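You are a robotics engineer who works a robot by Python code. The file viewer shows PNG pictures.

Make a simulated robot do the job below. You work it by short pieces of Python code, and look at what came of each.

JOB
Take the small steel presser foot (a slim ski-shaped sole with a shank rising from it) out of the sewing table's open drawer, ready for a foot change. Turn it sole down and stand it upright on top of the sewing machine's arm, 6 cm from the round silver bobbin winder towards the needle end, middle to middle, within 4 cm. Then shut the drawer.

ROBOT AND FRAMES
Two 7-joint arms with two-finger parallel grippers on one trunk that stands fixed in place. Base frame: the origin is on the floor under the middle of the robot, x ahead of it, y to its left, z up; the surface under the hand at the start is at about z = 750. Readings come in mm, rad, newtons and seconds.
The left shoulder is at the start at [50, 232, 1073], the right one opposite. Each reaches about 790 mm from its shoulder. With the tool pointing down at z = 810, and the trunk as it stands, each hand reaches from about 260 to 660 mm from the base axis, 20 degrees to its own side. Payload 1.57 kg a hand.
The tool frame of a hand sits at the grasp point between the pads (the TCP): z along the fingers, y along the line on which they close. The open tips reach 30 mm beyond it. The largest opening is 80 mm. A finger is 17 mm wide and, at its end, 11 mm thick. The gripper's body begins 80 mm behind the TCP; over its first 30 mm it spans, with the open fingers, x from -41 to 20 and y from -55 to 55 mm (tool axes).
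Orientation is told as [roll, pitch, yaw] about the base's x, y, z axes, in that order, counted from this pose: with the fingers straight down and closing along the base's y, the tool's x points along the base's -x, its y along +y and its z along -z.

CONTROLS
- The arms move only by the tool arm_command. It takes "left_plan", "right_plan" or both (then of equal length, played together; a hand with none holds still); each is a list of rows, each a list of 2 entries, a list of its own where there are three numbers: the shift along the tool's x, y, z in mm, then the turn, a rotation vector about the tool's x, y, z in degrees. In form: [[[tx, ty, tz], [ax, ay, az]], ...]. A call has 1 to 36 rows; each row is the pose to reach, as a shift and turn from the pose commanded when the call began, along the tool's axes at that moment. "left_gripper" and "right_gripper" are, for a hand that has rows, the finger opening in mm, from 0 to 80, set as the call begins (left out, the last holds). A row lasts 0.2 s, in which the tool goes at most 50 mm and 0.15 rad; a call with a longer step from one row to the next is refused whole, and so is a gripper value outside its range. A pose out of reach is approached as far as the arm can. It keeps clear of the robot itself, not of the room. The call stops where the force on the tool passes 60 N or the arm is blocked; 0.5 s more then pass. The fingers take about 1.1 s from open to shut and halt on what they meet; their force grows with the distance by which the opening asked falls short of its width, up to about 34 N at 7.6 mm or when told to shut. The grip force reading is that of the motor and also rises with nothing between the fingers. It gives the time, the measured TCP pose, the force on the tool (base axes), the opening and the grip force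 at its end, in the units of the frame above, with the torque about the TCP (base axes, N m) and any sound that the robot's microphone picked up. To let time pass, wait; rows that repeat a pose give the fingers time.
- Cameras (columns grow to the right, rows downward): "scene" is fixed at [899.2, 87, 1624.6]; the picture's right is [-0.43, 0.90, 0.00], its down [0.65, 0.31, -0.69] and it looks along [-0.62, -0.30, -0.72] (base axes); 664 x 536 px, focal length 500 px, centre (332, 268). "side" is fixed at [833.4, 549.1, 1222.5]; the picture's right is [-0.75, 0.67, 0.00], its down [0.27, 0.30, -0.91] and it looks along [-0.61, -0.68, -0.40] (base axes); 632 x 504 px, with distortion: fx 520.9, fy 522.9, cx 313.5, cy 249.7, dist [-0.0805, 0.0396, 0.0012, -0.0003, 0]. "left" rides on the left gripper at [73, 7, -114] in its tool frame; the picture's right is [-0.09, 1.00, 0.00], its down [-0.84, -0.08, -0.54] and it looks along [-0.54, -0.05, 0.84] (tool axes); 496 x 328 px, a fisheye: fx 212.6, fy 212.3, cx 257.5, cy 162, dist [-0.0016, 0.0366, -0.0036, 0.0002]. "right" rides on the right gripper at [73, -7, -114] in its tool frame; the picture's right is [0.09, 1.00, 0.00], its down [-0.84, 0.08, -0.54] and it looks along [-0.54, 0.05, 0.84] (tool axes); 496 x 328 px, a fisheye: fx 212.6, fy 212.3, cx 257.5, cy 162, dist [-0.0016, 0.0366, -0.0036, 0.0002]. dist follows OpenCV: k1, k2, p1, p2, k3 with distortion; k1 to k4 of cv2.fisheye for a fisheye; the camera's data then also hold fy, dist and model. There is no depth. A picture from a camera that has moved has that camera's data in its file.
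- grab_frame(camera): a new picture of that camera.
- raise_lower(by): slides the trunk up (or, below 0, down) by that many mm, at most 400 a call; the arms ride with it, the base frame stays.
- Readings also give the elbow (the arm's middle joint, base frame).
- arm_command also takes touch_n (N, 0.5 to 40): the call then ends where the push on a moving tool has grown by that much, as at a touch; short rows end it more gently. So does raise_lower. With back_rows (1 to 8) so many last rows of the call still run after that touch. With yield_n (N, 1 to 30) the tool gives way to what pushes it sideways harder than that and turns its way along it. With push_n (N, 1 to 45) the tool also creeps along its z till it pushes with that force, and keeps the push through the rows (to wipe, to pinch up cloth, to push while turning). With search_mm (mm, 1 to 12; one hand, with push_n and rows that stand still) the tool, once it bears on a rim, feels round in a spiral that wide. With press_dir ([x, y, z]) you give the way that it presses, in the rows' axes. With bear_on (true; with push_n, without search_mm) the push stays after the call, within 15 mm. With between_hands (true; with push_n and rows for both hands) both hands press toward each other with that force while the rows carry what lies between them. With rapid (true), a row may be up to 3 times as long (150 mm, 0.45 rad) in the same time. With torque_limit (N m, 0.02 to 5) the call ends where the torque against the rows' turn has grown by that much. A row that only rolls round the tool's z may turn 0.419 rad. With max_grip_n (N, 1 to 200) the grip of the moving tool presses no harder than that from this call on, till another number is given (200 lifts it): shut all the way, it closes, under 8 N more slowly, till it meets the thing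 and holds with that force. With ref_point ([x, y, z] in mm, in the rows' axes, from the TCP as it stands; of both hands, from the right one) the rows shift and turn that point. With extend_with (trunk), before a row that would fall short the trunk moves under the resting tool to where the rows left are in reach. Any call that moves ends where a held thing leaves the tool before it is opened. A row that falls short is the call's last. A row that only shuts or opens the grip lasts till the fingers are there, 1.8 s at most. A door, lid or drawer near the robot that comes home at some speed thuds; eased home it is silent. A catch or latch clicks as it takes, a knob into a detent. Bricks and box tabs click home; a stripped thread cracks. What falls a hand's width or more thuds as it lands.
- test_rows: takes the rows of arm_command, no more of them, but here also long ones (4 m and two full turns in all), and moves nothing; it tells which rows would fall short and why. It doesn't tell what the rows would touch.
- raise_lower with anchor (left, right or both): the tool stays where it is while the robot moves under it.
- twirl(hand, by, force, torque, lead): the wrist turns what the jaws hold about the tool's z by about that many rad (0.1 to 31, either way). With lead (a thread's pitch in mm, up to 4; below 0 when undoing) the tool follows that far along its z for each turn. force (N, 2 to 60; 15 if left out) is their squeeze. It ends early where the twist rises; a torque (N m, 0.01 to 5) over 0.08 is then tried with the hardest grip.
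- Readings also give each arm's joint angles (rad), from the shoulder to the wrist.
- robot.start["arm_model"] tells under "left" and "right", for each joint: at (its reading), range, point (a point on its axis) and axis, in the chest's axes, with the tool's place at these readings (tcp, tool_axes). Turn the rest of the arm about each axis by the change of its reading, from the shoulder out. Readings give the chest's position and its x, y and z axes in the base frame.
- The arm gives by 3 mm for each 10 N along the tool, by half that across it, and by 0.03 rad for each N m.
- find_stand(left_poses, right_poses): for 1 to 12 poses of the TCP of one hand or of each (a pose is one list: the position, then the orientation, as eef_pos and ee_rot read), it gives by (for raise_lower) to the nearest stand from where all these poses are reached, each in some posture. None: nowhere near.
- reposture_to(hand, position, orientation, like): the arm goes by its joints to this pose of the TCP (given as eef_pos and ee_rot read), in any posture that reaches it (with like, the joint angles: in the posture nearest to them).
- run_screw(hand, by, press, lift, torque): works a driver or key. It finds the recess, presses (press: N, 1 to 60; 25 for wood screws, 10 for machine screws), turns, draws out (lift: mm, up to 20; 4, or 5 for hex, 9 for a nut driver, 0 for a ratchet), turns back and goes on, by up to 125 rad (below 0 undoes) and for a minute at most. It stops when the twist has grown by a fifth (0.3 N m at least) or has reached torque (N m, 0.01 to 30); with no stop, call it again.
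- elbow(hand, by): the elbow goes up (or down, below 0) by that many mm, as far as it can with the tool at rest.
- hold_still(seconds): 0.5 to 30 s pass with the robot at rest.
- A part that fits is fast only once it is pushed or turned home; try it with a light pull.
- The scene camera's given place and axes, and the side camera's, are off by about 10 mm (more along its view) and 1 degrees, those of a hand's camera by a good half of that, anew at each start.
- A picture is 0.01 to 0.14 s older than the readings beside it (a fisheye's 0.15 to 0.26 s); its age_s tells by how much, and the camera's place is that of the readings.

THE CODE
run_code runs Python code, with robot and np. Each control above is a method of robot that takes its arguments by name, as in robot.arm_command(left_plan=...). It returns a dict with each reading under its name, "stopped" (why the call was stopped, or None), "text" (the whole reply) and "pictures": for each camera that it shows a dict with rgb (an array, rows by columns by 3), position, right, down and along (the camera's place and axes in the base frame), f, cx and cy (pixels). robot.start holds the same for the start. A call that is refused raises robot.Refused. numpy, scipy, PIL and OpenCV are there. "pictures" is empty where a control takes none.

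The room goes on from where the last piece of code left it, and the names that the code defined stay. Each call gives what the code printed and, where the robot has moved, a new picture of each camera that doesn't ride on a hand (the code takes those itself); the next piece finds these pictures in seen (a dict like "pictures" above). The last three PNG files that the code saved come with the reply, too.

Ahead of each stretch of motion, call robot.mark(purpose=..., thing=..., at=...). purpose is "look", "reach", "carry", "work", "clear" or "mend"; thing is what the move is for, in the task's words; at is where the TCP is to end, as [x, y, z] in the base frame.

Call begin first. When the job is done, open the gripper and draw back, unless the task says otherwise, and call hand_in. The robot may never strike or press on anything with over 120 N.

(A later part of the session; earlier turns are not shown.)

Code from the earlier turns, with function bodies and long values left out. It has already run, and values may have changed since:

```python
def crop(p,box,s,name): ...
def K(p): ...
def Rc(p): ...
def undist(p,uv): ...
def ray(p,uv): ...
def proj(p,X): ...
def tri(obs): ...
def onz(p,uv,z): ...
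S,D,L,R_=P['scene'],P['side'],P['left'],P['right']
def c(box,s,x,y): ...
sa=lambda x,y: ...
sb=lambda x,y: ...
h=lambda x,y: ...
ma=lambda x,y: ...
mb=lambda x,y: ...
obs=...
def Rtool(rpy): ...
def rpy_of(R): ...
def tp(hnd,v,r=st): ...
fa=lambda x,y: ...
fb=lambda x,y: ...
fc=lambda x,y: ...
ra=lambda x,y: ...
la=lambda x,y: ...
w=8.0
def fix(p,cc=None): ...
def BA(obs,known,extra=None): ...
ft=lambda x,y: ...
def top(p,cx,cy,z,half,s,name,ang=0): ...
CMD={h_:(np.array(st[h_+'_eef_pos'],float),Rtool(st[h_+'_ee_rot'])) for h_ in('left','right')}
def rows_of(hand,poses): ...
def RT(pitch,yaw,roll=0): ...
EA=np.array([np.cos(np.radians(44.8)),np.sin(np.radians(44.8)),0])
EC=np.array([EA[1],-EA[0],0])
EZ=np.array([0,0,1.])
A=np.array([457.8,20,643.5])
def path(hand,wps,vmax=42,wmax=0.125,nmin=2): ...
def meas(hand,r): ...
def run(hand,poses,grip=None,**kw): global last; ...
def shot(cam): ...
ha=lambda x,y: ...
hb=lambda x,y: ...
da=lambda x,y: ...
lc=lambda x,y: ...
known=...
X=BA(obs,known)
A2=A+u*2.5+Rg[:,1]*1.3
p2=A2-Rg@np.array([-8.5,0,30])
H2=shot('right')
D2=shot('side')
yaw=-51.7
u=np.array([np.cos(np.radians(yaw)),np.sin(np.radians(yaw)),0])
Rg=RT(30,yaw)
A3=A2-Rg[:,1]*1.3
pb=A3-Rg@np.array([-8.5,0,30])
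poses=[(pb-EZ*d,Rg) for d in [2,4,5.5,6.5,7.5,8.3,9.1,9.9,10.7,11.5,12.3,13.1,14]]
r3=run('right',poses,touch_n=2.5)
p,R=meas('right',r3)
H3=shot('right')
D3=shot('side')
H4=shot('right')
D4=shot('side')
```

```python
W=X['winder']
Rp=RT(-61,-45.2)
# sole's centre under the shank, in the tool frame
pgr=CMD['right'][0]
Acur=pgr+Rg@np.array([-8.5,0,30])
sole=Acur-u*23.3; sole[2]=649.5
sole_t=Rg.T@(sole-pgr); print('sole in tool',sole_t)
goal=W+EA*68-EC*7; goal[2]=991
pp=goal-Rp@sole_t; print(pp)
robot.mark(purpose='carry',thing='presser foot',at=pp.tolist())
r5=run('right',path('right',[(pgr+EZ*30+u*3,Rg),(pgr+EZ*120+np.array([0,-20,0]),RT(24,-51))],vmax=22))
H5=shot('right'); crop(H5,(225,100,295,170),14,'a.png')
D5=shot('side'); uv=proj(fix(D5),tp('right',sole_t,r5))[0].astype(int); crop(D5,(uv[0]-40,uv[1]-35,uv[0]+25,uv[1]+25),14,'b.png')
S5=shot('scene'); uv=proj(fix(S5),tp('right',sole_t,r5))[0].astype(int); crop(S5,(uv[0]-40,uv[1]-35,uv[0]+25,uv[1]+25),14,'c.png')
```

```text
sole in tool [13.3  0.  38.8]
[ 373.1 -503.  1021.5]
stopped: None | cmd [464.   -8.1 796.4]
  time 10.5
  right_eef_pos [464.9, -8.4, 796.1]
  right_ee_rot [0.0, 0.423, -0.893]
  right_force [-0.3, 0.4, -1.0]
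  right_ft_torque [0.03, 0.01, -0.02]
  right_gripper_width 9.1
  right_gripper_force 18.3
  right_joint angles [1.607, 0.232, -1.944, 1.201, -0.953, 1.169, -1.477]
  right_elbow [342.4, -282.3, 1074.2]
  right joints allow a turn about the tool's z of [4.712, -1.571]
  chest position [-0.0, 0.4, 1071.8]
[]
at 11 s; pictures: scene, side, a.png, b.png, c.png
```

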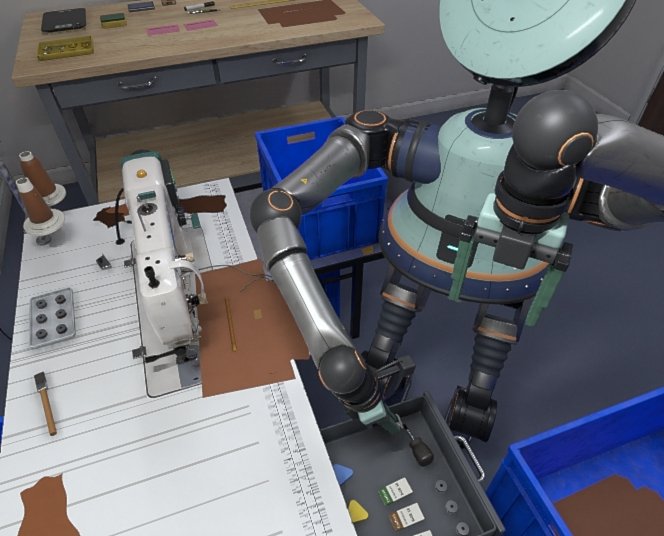

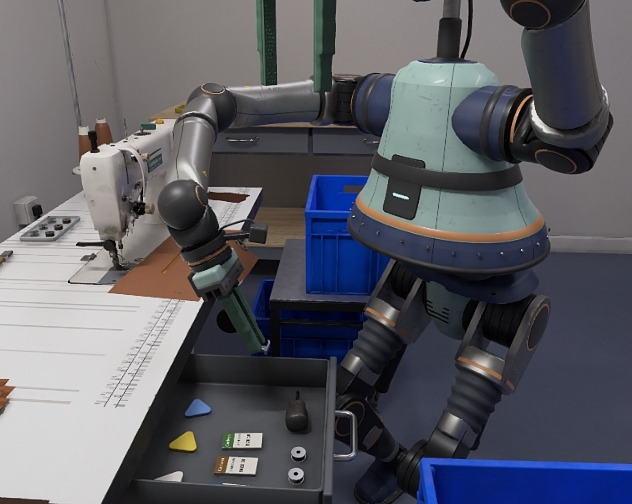

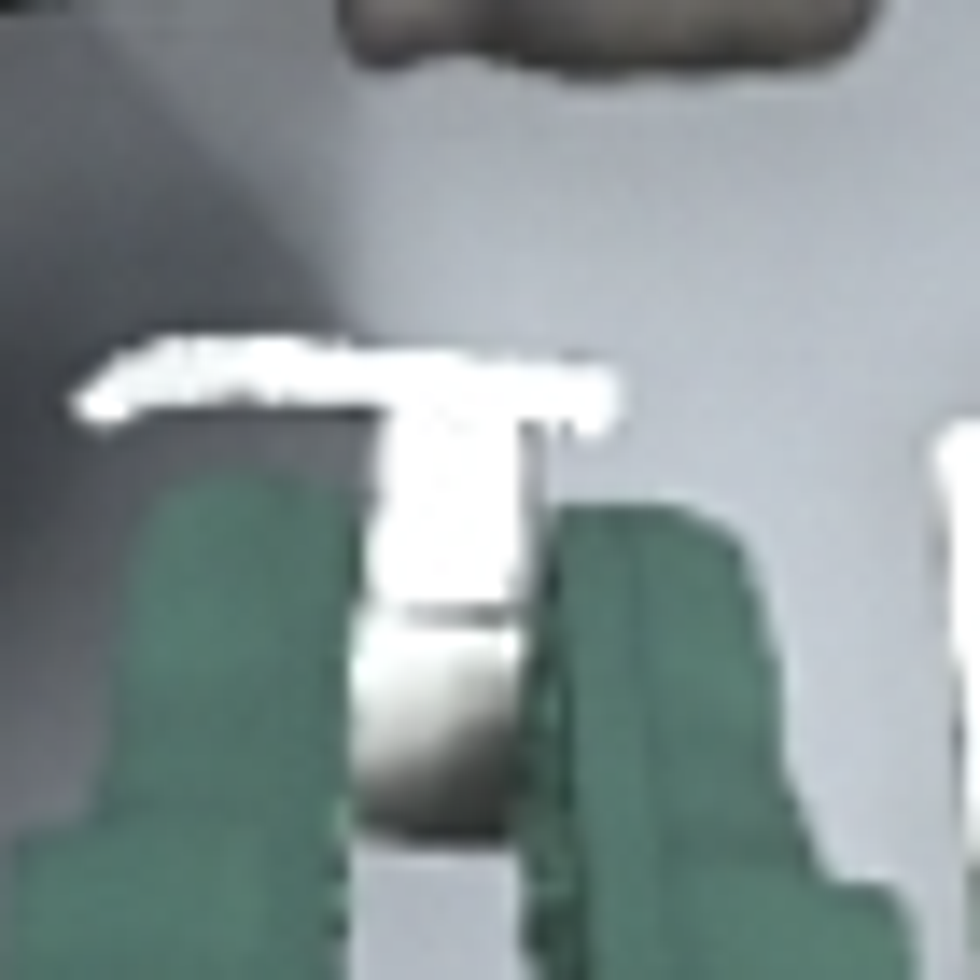

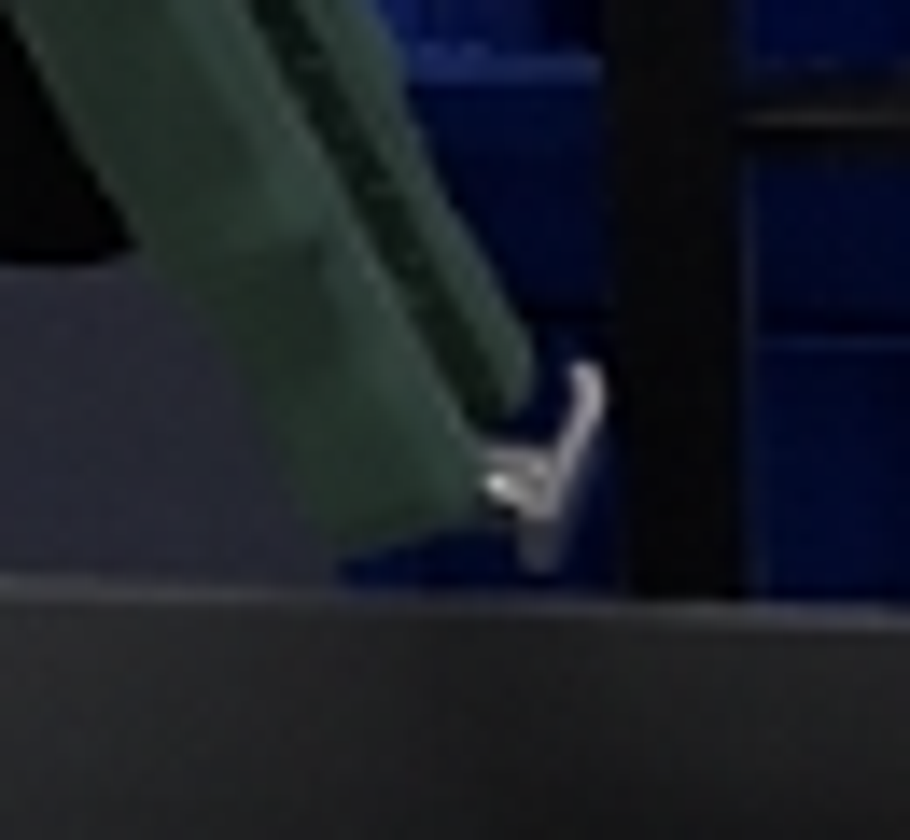

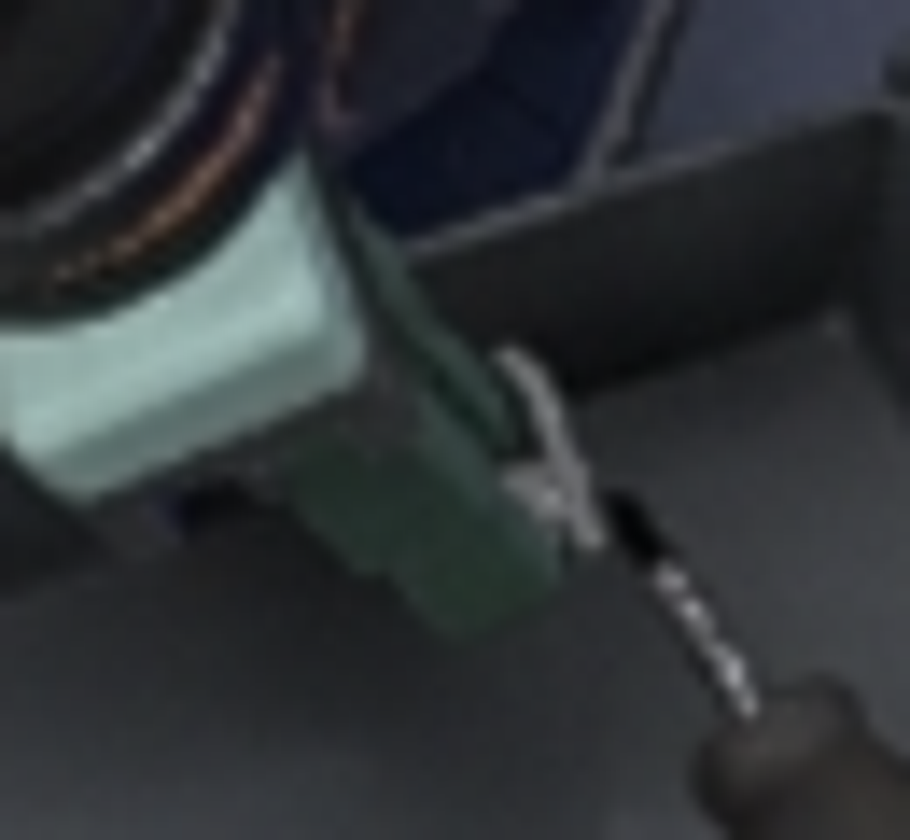

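```python
for n,o in dict(pretension=[(S,ma(400,468)),(D,mb(430,287)),(R_,h(299,116))],guard=[(S,ma(410,515)),(D,mb(380,270)),(R_,h(340,143))],tension=[(S,ma(452,635)),(D,mb(452,542)),(R_,h(357,112))],panel=[(S,ma(335,175)),(D,mb(602,160))]).items():
    x,e=tri([(fix(p),uv) for p,uv in o]); print(n,x,'along',round((x-W)@EA),'across',round((x-W)@EC),e)
hov=pp-EC*10+EZ*22
wps=[(np.array([435,-170,990.]),RT(-5,-50)),(np.array([380,-380,1085.]),RT(-42,-47)),(hov,Rp)]
poses=path('right',wps)
for p,R in poses:
    f_=p+R@sole_t-W; cm=p+R@[73,-7,-114]-W; wr=p+R@[0,0,-210]
    print('foot',np.array([f_@EA,f_@EC,f_[2]]),'cam',np.array([cm@EA,cm@EC,cm[2]]),'wrist',round(np.linalg.norm(wr-[50,-232,1072])))
print(robot.test_rows(right_plan=rows_of('right',poses+[(pp,Rp)]))['text'])
```

```text
pretension [ 410.4 -431.6  972.9] along 145 across -59 [array([0.1, 0.1]), array([-0.8, -0.2]), array([ 0.4, -0.9])]
guard [ 437.2 -400.4  985.1] along 186 across -62 [array([ 1.4, -1.6]), array([2.4, 1.9]), array([-2.6,  5. ])]
tension [ 417.7 -422.1  869.6] along 157 across -60 [array([-0.4, -0.4]), array([-0.7,  0.1]), array([ 0.9, -0.7])]
panel [ 246.8 -593.6  979. ] along -85 across -59 [array([ 0.4, -0.4]), array([-0.4,  0.3])]
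foot [ 480.3 -346.  -218.5] cam [ 472.8 -341.3  -54.6] wrist 497
foot [ 470.2 -337.1 -202. ] cam [ 463.4 -338.3  -38. ] wrist 486
foot [ 453.5 -322.3 -175.5] cam [ 447.8 -333.9  -11.8] wrist 470
foot [ 433.5 -304.8 -145.1] cam [ 429.  -329.    17.2] wrist 454
foot [ 412.2 -286.8 -115.1] cam [ 408.8 -324.2   44.7] wrist 438
foot [ 389.  -268.1  -85.8] cam [ 386.6 -319.2   70.2] wrist 424
foot [ 363.6 -248.7  -57.2] cam [ 362.1 -313.6   93.6] wrist 410
foot [ 335.3 -228.5  -29.5] cam [ 334.8 -307.4  114.4] wrist 396
foot [ 304.4 -207.1   -3.5] cam [ 304.3 -300.5  131.4] wrist 380
foot [ 271.6 -184.5   19.5] cam [ 271.6 -292.5  143.2] wrist 363
foot [ 237.8 -160.8   38.1] cam [ 237.4 -282.4  148.4] wrist 344
foot [ 203.9 -136.1   50.9] cam [ 202.7 -269.7  146.3] wrist 323
foot [ 170.6 -110.2   56.4] cam [ 168.5 -253.9  135.7] wrist 300
foot [138.7 -83.4  53.1] cam [ 135.6 -234.9  116.1] wrist 278
foot [108.3 -55.6  42.5] cam [ 103.7 -213.1   88.5] wrist 257
foot [ 86.4 -34.7  31.8] cam [  80.5 -195.4   64.8] wrist 246
foot [ 73.  -21.8  24.7] cam [  66.3 -183.9   49.6] wrist 242
foot [ 68. -17.  22.] cam [  61.  -179.5   43.8] wrist 241
every row is in reach
at 11 s; pictures: scene, side
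```

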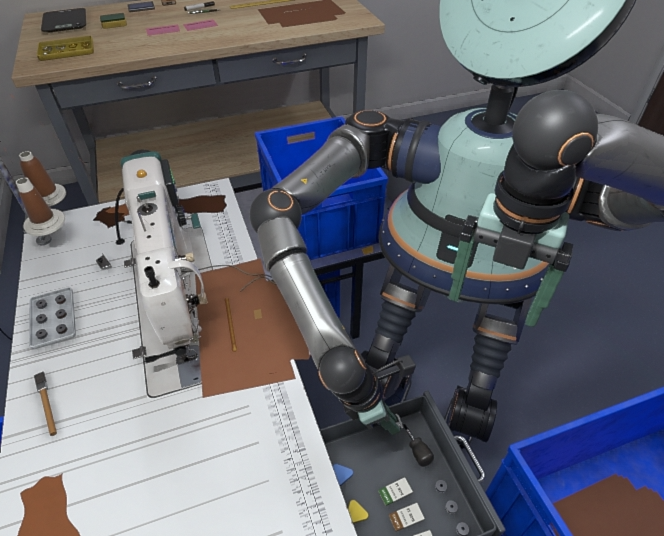

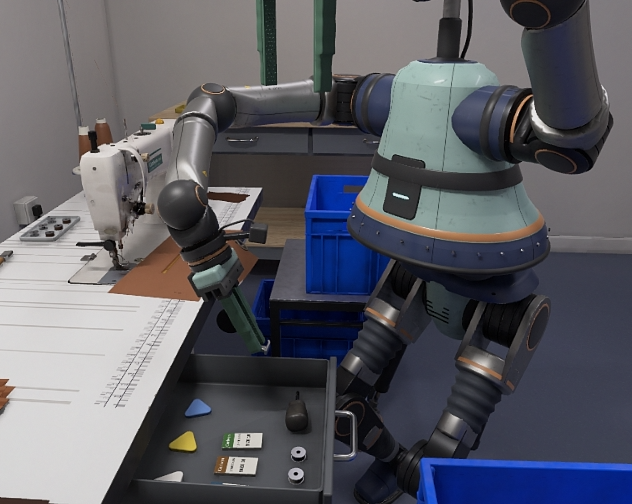

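```python
r6=run('right',poses)
H6=shot('right'); crop(H6,(150,70,370,220),5,'a.png')
D6=shot('side'); uv=proj(fix(D6),tp('right',sole_t,r6))[0].astype(int); bD=(uv[0]-30,uv[1]-35,uv[0]+40,uv[1]+25); crop(D6,bD,14,'b.png')
S6=shot('scene'); uv=proj(fix(S6),tp('right',sole_t,r6))[0].astype(int); bS=(uv[0]-35,uv[1]-35,uv[0]+35,uv[1]+35); crop(S6,bS,14,'c.png'); print(bD,bS)
```

```text
stopped: None | cmd [ 366.  -495.9 1043.5]
  time 14.5
  right_eef_pos [364.9, -496.8, 1043.5]
  right_ee_rot [-0.001, -1.068, -0.787]
  right_force [-0.4, 0.0, 0.7]
  right_ft_torque [-0.02, 0.0, 0.02]
  right_gripper_width 9.1
  right_gripper_force 17.8
  right_joint angles [2.508, 1.801, -2.075, 2.431, -2.454, 1.721, -1.962]
  right_elbow [28.3, -523.8, 1028.2]
  right joints allow a turn about the tool's z of [5.061, -1.047]
  chest position [-0.1, 0.4, 1071.6]
[]
(np.int64(106), np.int64(93), np.int64(176), np.int64(153)) (np.int64(121), np.int64(183), np.int64(191), np.int64(253))
at 15 s; pictures: scene, side, a.png, b.png, c.png
```

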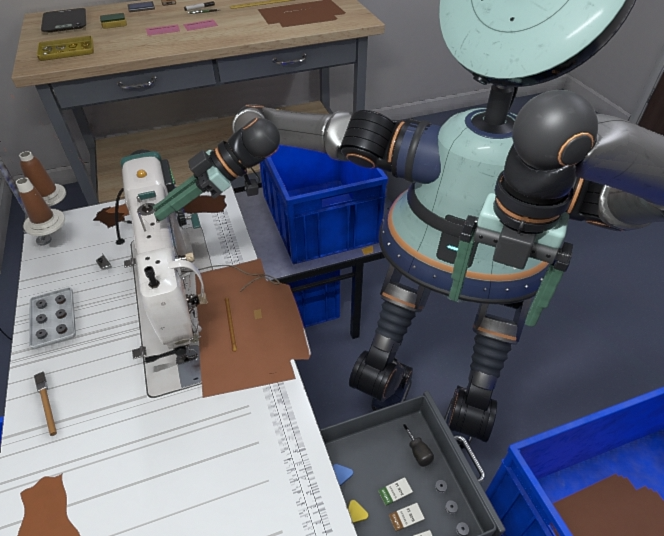

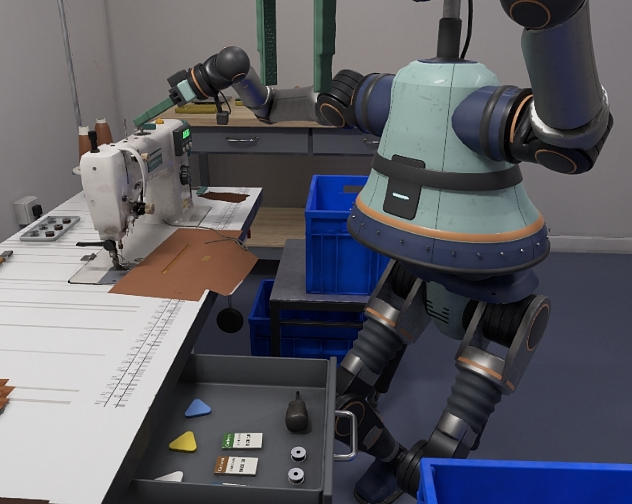

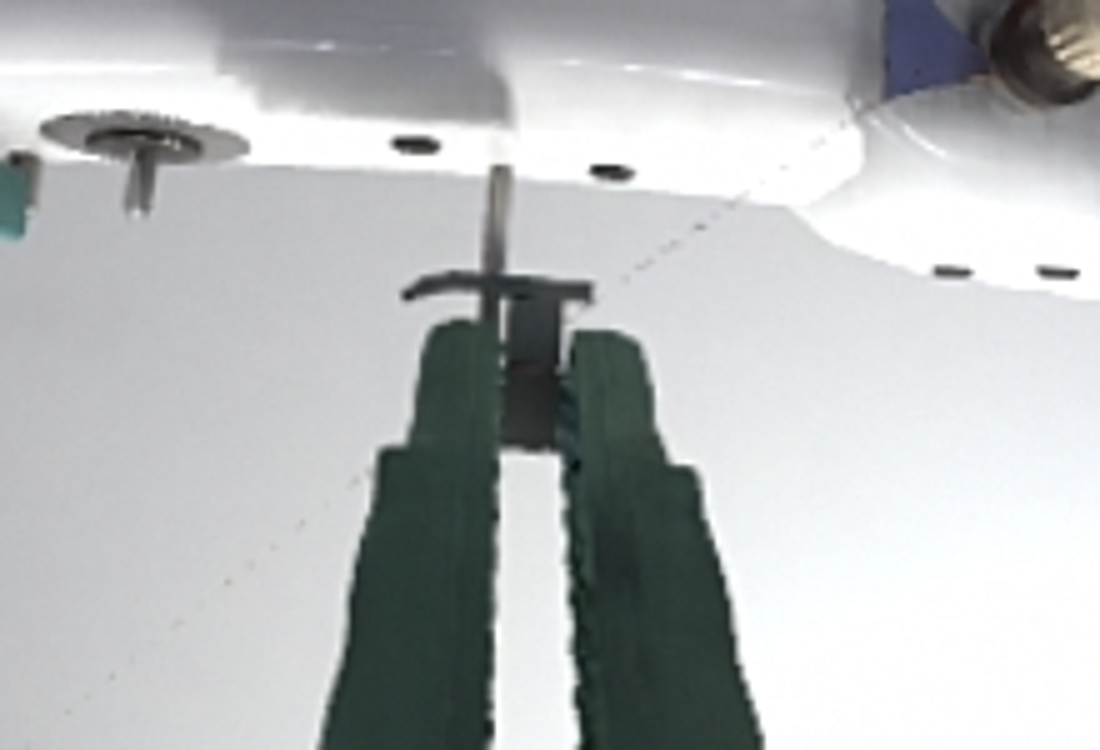

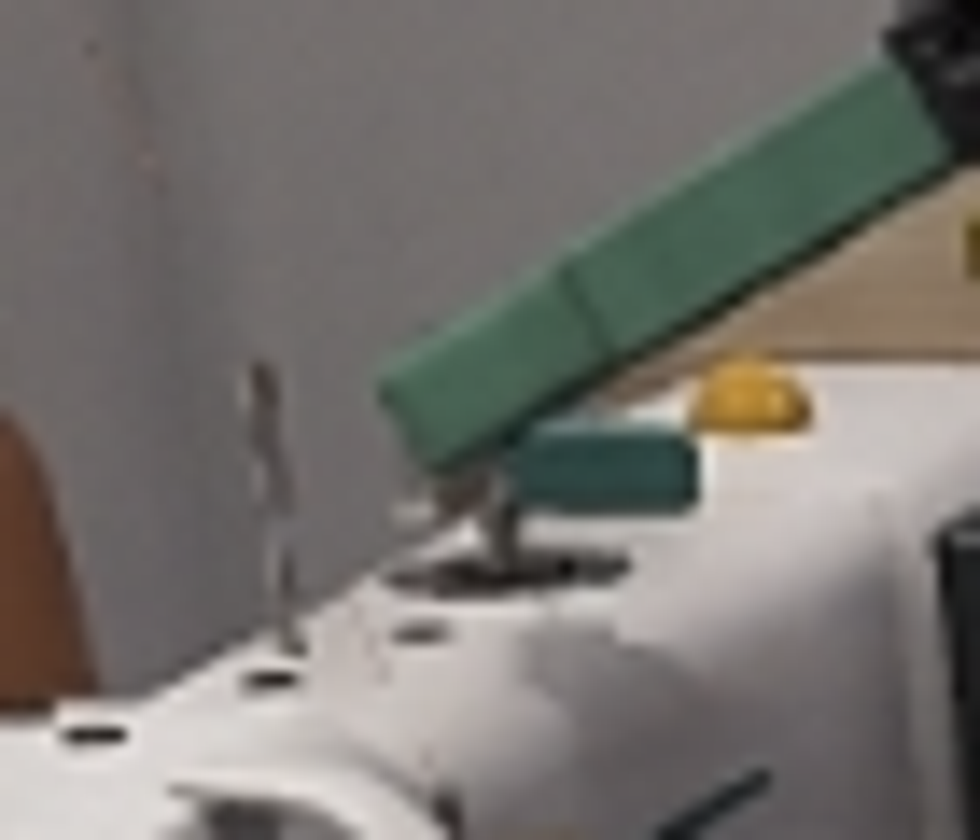

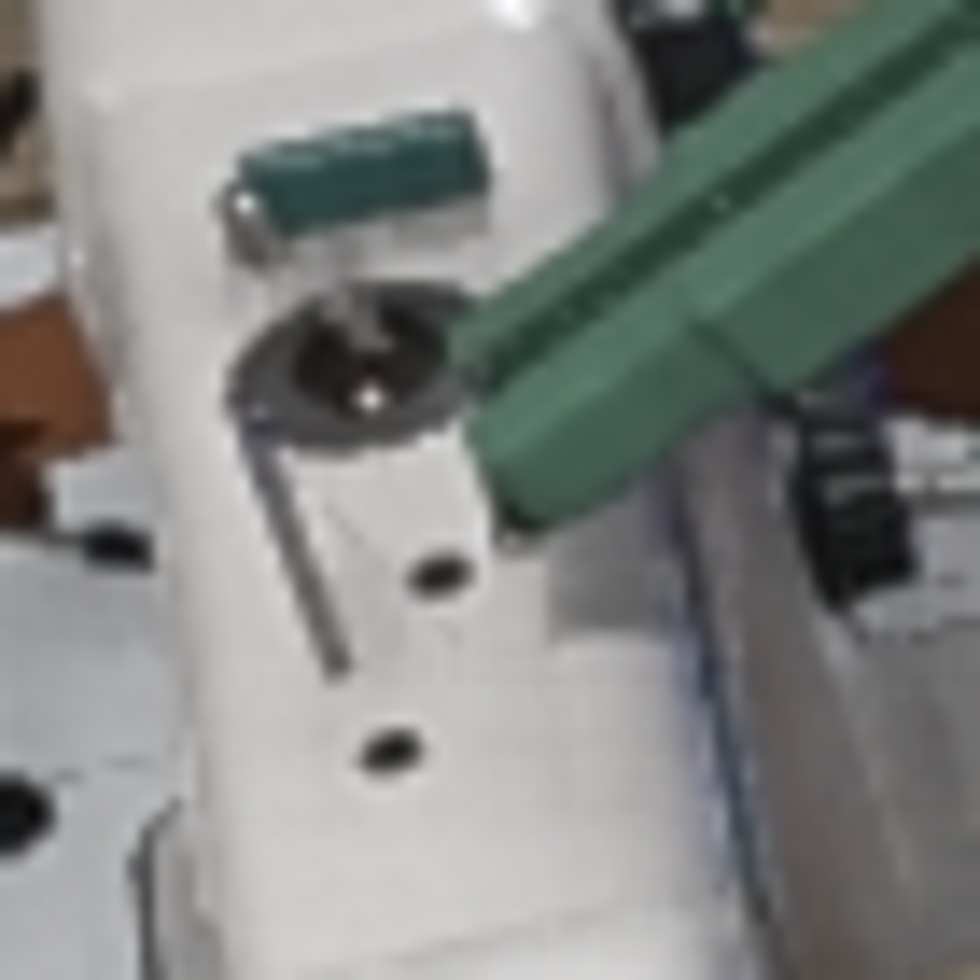

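```python
h6=lambda x,y:c((150,70),5,x,y); d6=lambda x,y:c(bD,14,x,y); s6=lambda x,y:c(bS,14,x,y)
obs['winder']=[(S6,s6(368,367)),(D6,d6(508,574)),(R_,h(125,55)),(H6,h6(146,137))]
obs['hole1']=[(S6,s6(440,575)),(D6,d6(422,634)),(R_,h(165.5,90.5)),(H6,h6(416,145))]
obs['hole2']=[(S6,s6(391,751)),(D6,d6(271,681)),(R_,h(188,130)),(H6,h6(612,172))]
obs['pin_base']=[(S6,s6(339,668)),(D6,d6(291,648)),(R_,h(171,119)),(H6,h6(500,166))]
obs['hole4'].append((H6,h6(1057,272))); obs['hole3'].append((H6,h6(952,271)))
known+=[(H6,h6(502,326),tp('right',[w,-4.6,30],r6)),(H6,h6(572,331),tp('right',[w,4.6,30],r6)),
(D6,d6(376,390),tp('right',[-w,13,30],r6)),(D6,d6(430,476),tp('right',[w,13,30],r6))]
X=BA(obs,known,extra=lambda X:[(X['hole1'][2]-X['hole2'][2])/.2,(X['hole3'][2]-X['hole4'][2])/.3])
W=X['winder']; loc=lambda x:np.array([(x-W)@EA,(x-W)@EC,x[2]])
for k in('winder','hole1','hole2','pin_base','pin_top'): print(k,loc(X[k]))
print('sole',loc(tp('right',sole_t,r6)),loc(CMD['right'][0]+CMD['right'][1]@sole_t))
def plane(p,a,b):
    o,d1=ray(fix(p),a);_,d2=ray(fix(p),b);n=np.cross(d1,d2);return n/np.linalg.norm(n),o
n,o=plane(H6,h6(700,227),h6(626,279))
crop(R_,(40,20,140,90),10,'a.png')
top(H6,*(W+EA*60)[:2],991,80,5,'b.png',np.radians(44.8))
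```

```text
scene [3.5, -0.06, 10.28, 0.72, 0.11, 0.2]
side [0.42, 8.67, 6.52, 0.45, -0.03, -0.46]
left [-0.27, -0.34, 8.09, -0.17, -0.13, 0.07]
right [-0.85, -2.15, -2.66, 0.12, 0.54, 0.53]
bob1 [472.4 113.8 656. ] [[0.2, 0.1], [-0.1, -0.1], [0.1, 0.2], [0.4, -0.1], [-0.2, 0.1]]
bob2 [499.9 141.8 655.2] [[0.1, -0.3], [0.0, 0.0], [0.3, -0.1], [0.9, 0.8], [-0.2, 0.3]]
shank_top [460.8  15.5 652. ] [[-0.3, 0.3], [0.3, -0.2], [0.2, 0.0], [-0.3, -0.7]]
heel [452.   40.9 652.3] [[0.3, 0.5], [-0.0, -0.2], [-0.1, 0.0], [-0.1, -0.1]]
sd_tip [386.4   9.3 656. ] [[0.2, 0.1], [-0.1, -0.5], [-0.3, -0.7], [-0.8, -0.9], [0.9, 0.0]]
front_r [325.5  30.4 706.5] [[0.4, -0.4], [0.2, 0.1], [-0.4, 0.6], [-0.3, 0.3]]
front_l [520.8 226.9 703.5] [[-0.8, -0.3], [0.3, 0.2], [-0.1, 0.5], [1.0, 0.4]]
blue [531.6 -65.7 650.7] [[-0.0, -0.0], [0.0, -0.0]]
yellow [584.6 -11.1 652.3] [[-0.7, 0.9], [0.2, -0.3], [0.1, 0.0], [0.3, -0.5]]
winder [ 346.7 -580.3  989.2] [[0.1, -0.1], [0.2, 0.2], [0.2, 0.7], [-0.2, 0.1]]
hole1 [ 378.9 -540.9  989.9] [[0.0, -0.1], [0.1, 0.1], [-0.3, -0.0], [0.1, -0.1]]
hole2 [ 410.7 -523.   989.9] [[-0.1, 0.0], [0.1, 0.1], [-0.4, -0.2], [0.2, -0.1]]
hole3 [ 464.5 -477.4 1000.2] [[-0.2, 0.0], [0.2, -0.2], [-0.2, -0.0], [0.2, -0.1]]
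hole4 [ 463.9 -455.4 1000.2] [[0.1, 0.1], [-0.2, 0.1], [-0.3, -0.3], [0.1, 0.0]]
pin_top [ 400.3 -539.3 1034.1] [[-0.3, -0.3], [-0.1, -0.1], [0.5, -0.1]]
pin_base [ 400.1 -541.   989.5] [[-0.1, -0.0], [0.0, 0.7], [-1.2, -0.4], [0.3, 0.0]]
knob_top [ 509.1 -424.6 1037. ] [[0.4, 0.1], [0.1, 0.1], [-0.4, 0.2]]
orange [ 264.7 -662.   997.7] [[0.0, -0.0], [-0.0, 0.0]]
pk1 [485.7  46.3 652.4] [[-0.1, 0.0], [-0.3, 0.0], [-0.2, -0.3], [0.2, 0.4]]
pk2 [504.7  69.5 651.8] [[-0.1, 0.3], [-0.1, -0.1], [-0.1, -0.3], [-0.2, 0.1]]
pk3 [530.   10.7 653. ] [[1.0, -0.1], [0.1, 0.1], [-0.1, 0.4]]
pk4 [549.4  31.8 652.1] [[-0.1, -0.1], [-0.2, 0.0], [0.0, -0.2]]
pk5 [520.   82.5 652.4] [[0.3, -0.3], [0.0, 0.1], [0.0, 0.2]]
pk6 [540.6 103.8 652.1] [[-0.2, 0.3], [-0.2, -0.1], [-0.1, -0.4]]
floorc [338.   28.6 649.3] [[-0.1, -0.7], [0.4, -0.2], [0.5, 0.3]]
[[1.0, 0.5], [1.0, 0.5], [-1.4, -0.4], [-0.4, -0.1], [0.1, -0.2], [-0.6, -0.3], [0.4, 0.2], [0.9, 0.2], [-0.5, 0.1], [0.4, 0.5], [-0.9, -0.7], [0.2, -0.7], [0.2, -0.4], [-2.3, -1.4], [-2.8, -1.1], [0.1, -1.1], [0.2, 0.5], [-0.3, -0.5], [0.0, 0.9], [2.4, 1.1], [0.6, 0.7], [-0.6, 0.6], [-0.9, 1.1], [1.1, -1.1], [0.6, -0.1], [-0.4, 0.6], [-2.3, 0.5], [-0.3, -1.4], [0.2, -0.7]]
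winder [  0.    0.  989.2]
hole1 [ 50.6  -5.3 989.9]
hole2 [ 85.8   4.4 989.9]
pin_base [ 65.6   9.7 989.5]
pin_top [  66.9    8.6 1034.1]
sole [  71.7  -18.9 1013.1] [  73.2  -18.9 1013. ]
at 15 s; pictures: a.png, b.png
```

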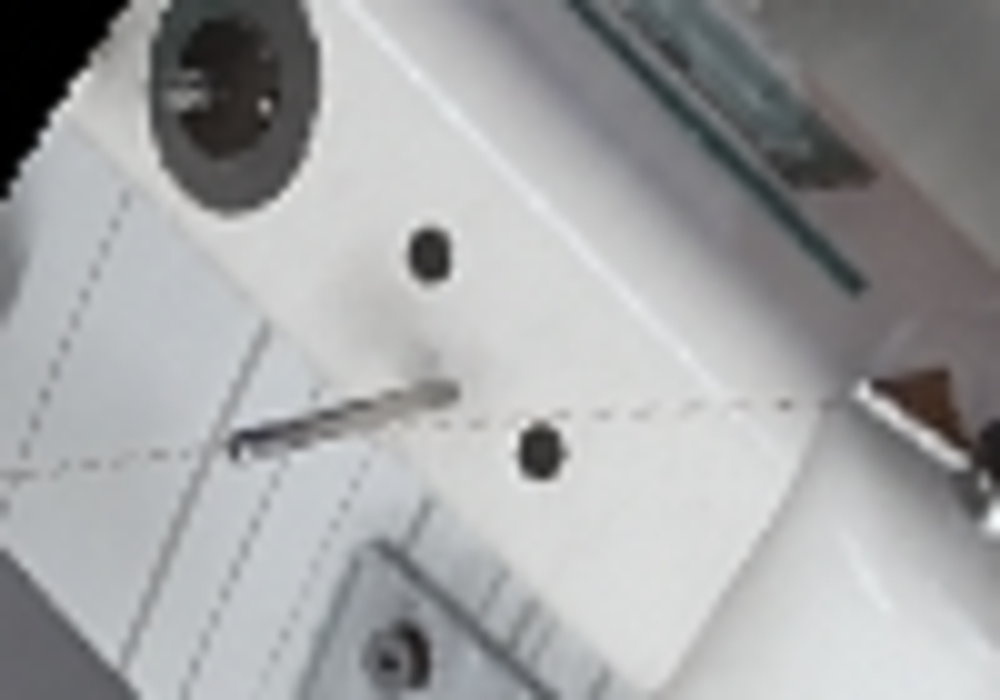

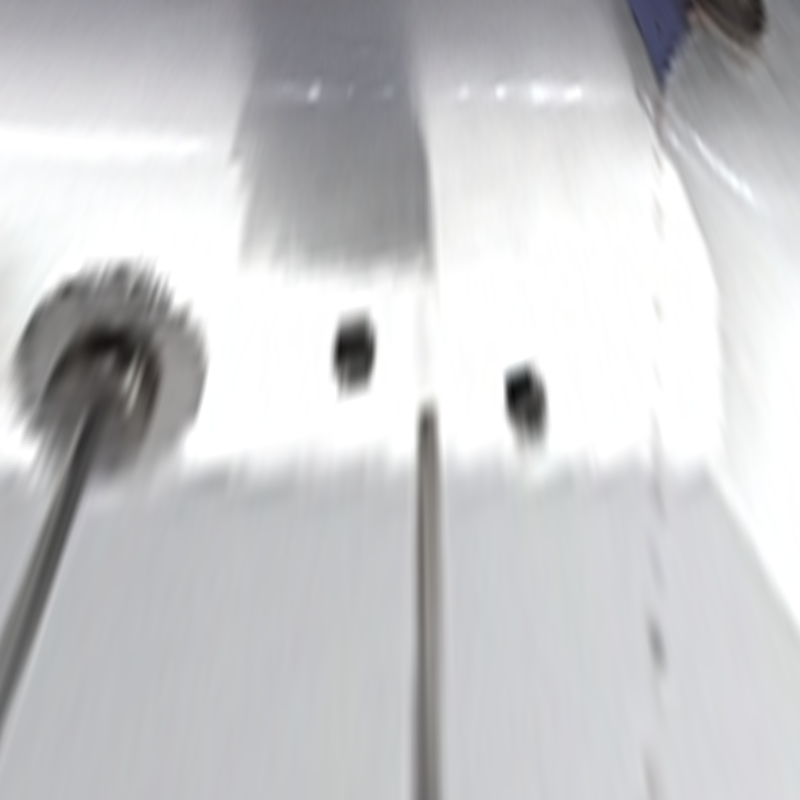

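```python
for uv in [(330,440),(440,427),(560,417),(680,410),(785,405)]:
    o2,d2=ray(fix(R_),c((40,20),10,*uv)); t_=(o-o2)@n/(d2@n); print(loc(o2+d2*t_))
goal=W+EA*73-EC*9; goal[2]=989
pp=goal-Rp@sole_t
for v in ([-8.5,15.5,30],[8.5,15.5,30],[-8.5,20,30],[8.5,20,30],[8.5,20,10]): print(v,loc(pp+Rp@np.array(v)))
print(pp,CMD['right'][0])
```

```text
[  73.2    5.6 1023.2]
[  83.5   -3.2 1014.6]
[  94.8  -12.3 1005.2]
[106.3 -21.2 995.6]
[116.4 -29.1 987.3]
[-8.5, 15.5, 30] [  88.5   -6.1 1012.4]
[8.5, 15.5, 30] [ 88.5 -14.3 997.5]
[-8.5, 20, 30] [  93.    -6.1 1012.4]
[8.5, 20, 30] [ 93.  -14.3 997.5]
[8.5, 20, 10] [  93.   -31.8 1007.2]
[ 372.9 -503.  1019.5] [ 366.  -495.9 1043.5]
at 15 s; pictures: none, as the robot has not moved
```

```python
Rp=RT(-60.6,-30)
goal=W+EA*73.5-EC*11; goal[2]=989
pp=goal-Rp@sole_t
poses=path('right',[(pp+EZ*5,Rp)],vmax=8,wmax=0.07)
t=robot.test_rows(right_plan=rows_of('right',poses+[(pp-EZ*4,Rp),(pp-Rp[:,2]*22+EZ*25,Rp),(pp-Rp[:,2]*25+EZ*90,Rp)])); print(t['text'])
if 'every row is in reach' in t['text']:
    robot.mark(purpose='carry',thing='presser foot',at=pp.tolist())
    r7=run('right',poses)
    H7=shot('right'); crop(H7,(190,90,320,180),8,'a.png')
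    D7=shot('side'); crop(D7,bD,14,'b.png')
    S7=shot('scene'); crop(S7,bS,14,'c.png')
    print('sole',loc(tp('right',sole_t,r7)))
    for k in('hole1','hole2','pin_base'): print(k,(proj(fix(H7),X[k])[0]+.5-[190,90])*8)
```

```text
every row is in reach
stopped: None | cmd [ 367.6 -507.1 1024.7]
  time 16.2
  right_eef_pos [366.9, -507.0, 1024.6]
  right_ee_rot [0.001, -1.055, -0.527]
  right_force [0.4, 0.0, 0.5]
  right_ft_torque [0.02, -0.02, -0.01]
  right_gripper_width 9.1
  right_gripper_force 18.2
  right_joint angles [2.471, 2.042, -1.976, 2.398, -2.332, 1.422, -2.349]
  right_elbow [-16.1, -503.9, 976.2]
  right joints allow a turn about the tool's z of [5.585, -0.698]
  chest position [-0.0, 0.5, 1071.6]
[]
sole [ 73.  -11.6 993.9]
hole1 [304.3 212.4]
hole2 [605.7 259.5]
pin_base [415.1 241.1]
at 16 s; pictures: scene, side, a.png, b.png, c.png
```

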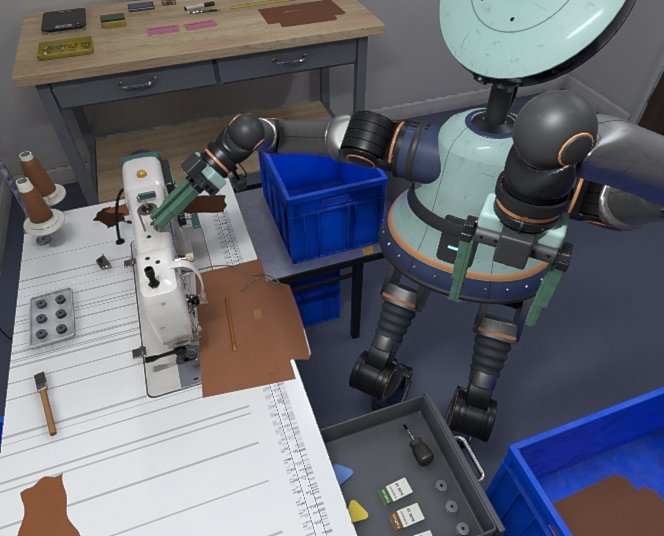

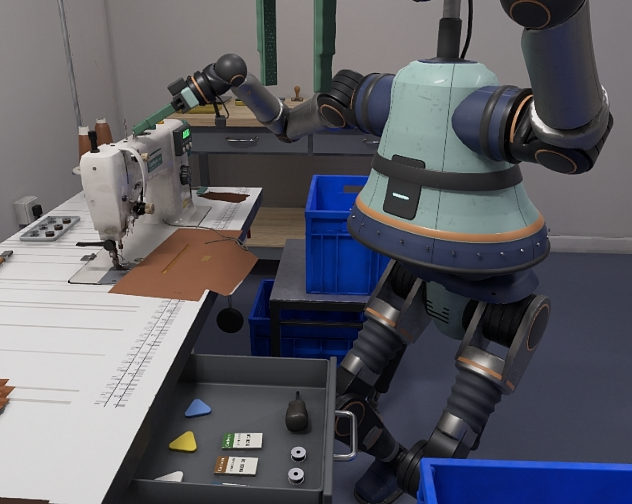

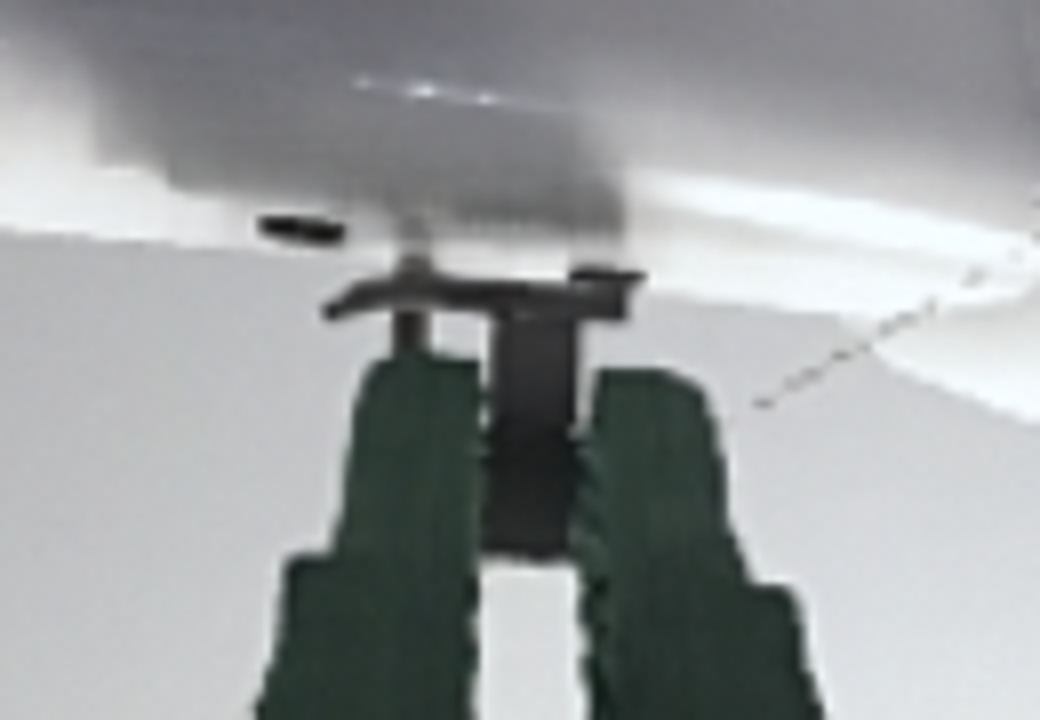

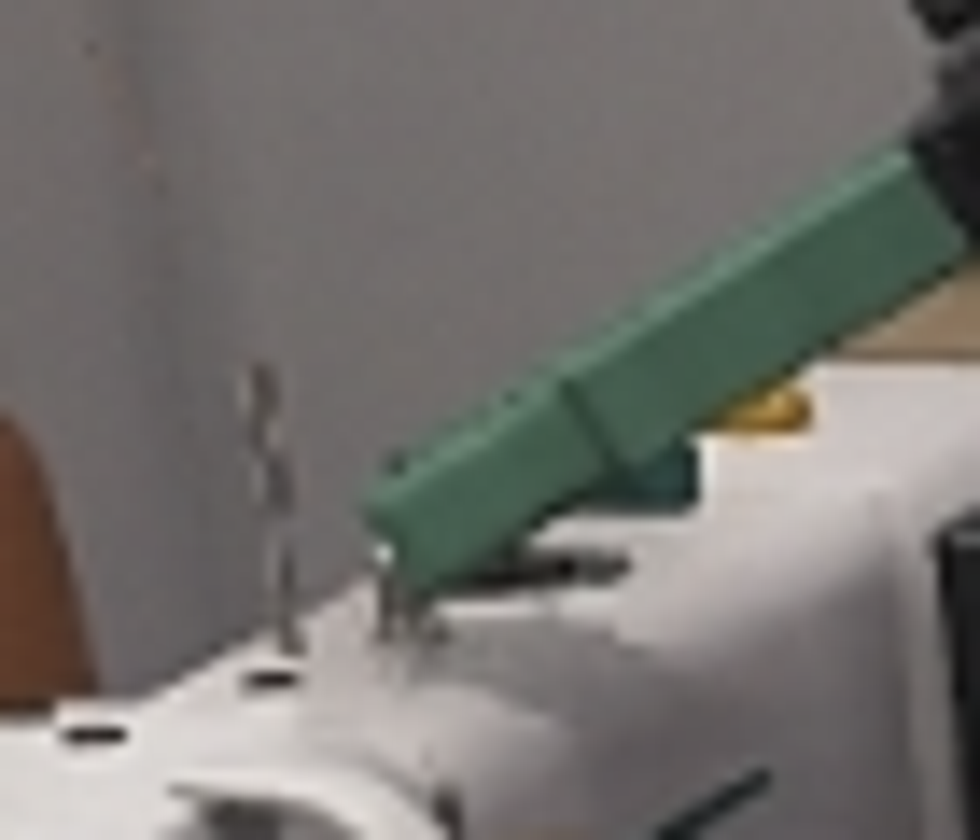

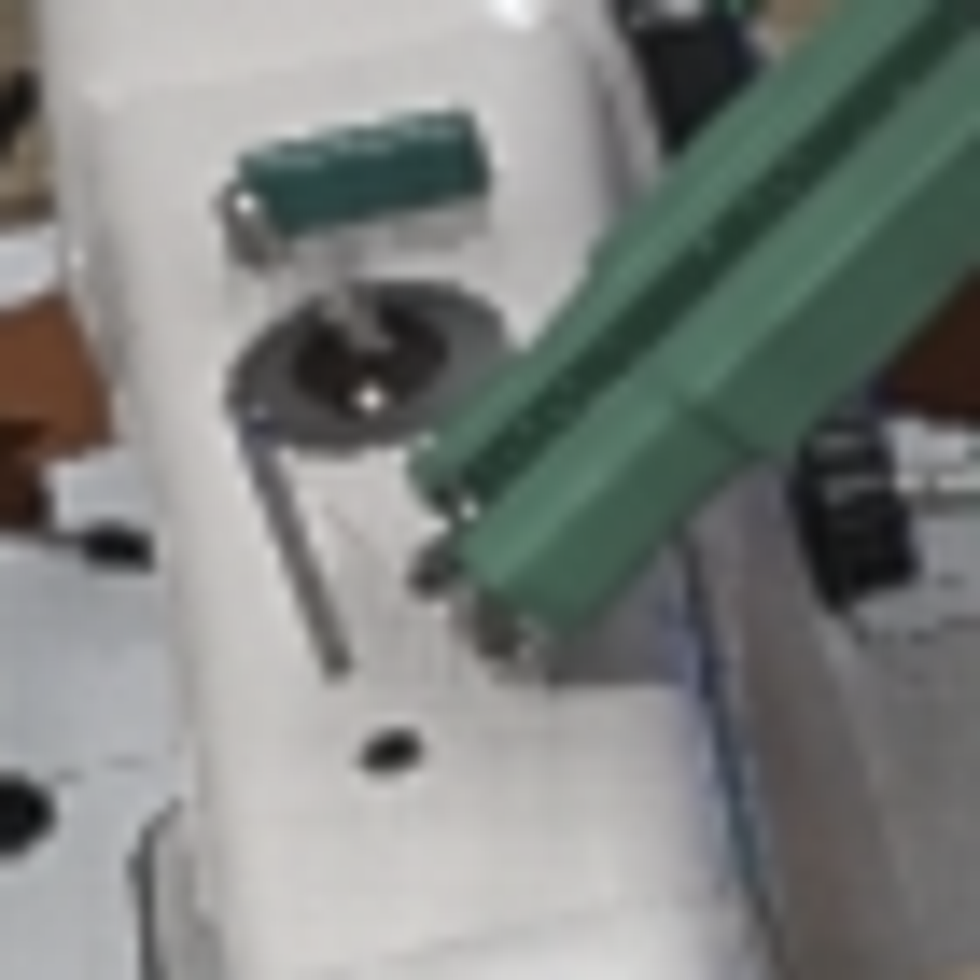

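```python
p0=CMD['right'][0]
poses=[(p0-EZ*d,Rp) for d in [1,2,2.6,3.1,3.6,4.1,4.6,5.1,5.6,6.1,6.6,7.1,7.6,8.1]]
r8=run('right',poses,touch_n=2.0)
H8=shot('right'); crop(H8,(215,100,300,170),12,'a.png')
D8=shot('side'); crop(D8,bD,14,'b.png')
S8=shot('scene'); crop(S8,bS,14,'c.png')
print('sole',loc(tp('right',sole_t,r8)))
```

```text
stopped: stopped in row 11 (right hand): the force on the tool changed by as much as was asked; the commanded pose now lies on the row's line, as far along as the tool got | cmd [ 367.6 -507.1 1016.6]
  time 18.9
  right_eef_pos [366.1, -506.1, 1020.2]
  right_ee_rot [-0.002, -1.058, -0.525]
  right_force [-0.4, -0.3, 0.2]
  right_ft_torque [-0.03, -0.03, -0.02]
  right_gripper_width 9.1
  right_gripper_force 18.3
  right_joint angles [2.457, 2.054, -1.981, 2.402, -2.346, 1.407, -2.346]
  right_elbow [-20.2, -501.5, 974.6]
  right joints allow a turn about the tool's z of [5.585, -0.698]
  chest position [-0.0, 0.6, 1071.6]
["stopped in row 11 (right hand): the force on the tool changed by as much as was asked; the commanded pose now lies on the row's line, as far along as the tool got"]
sole [ 73.1 -12.7 989.6]
at 19 s; pictures: scene, side, a.png, b.png, c.png
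```

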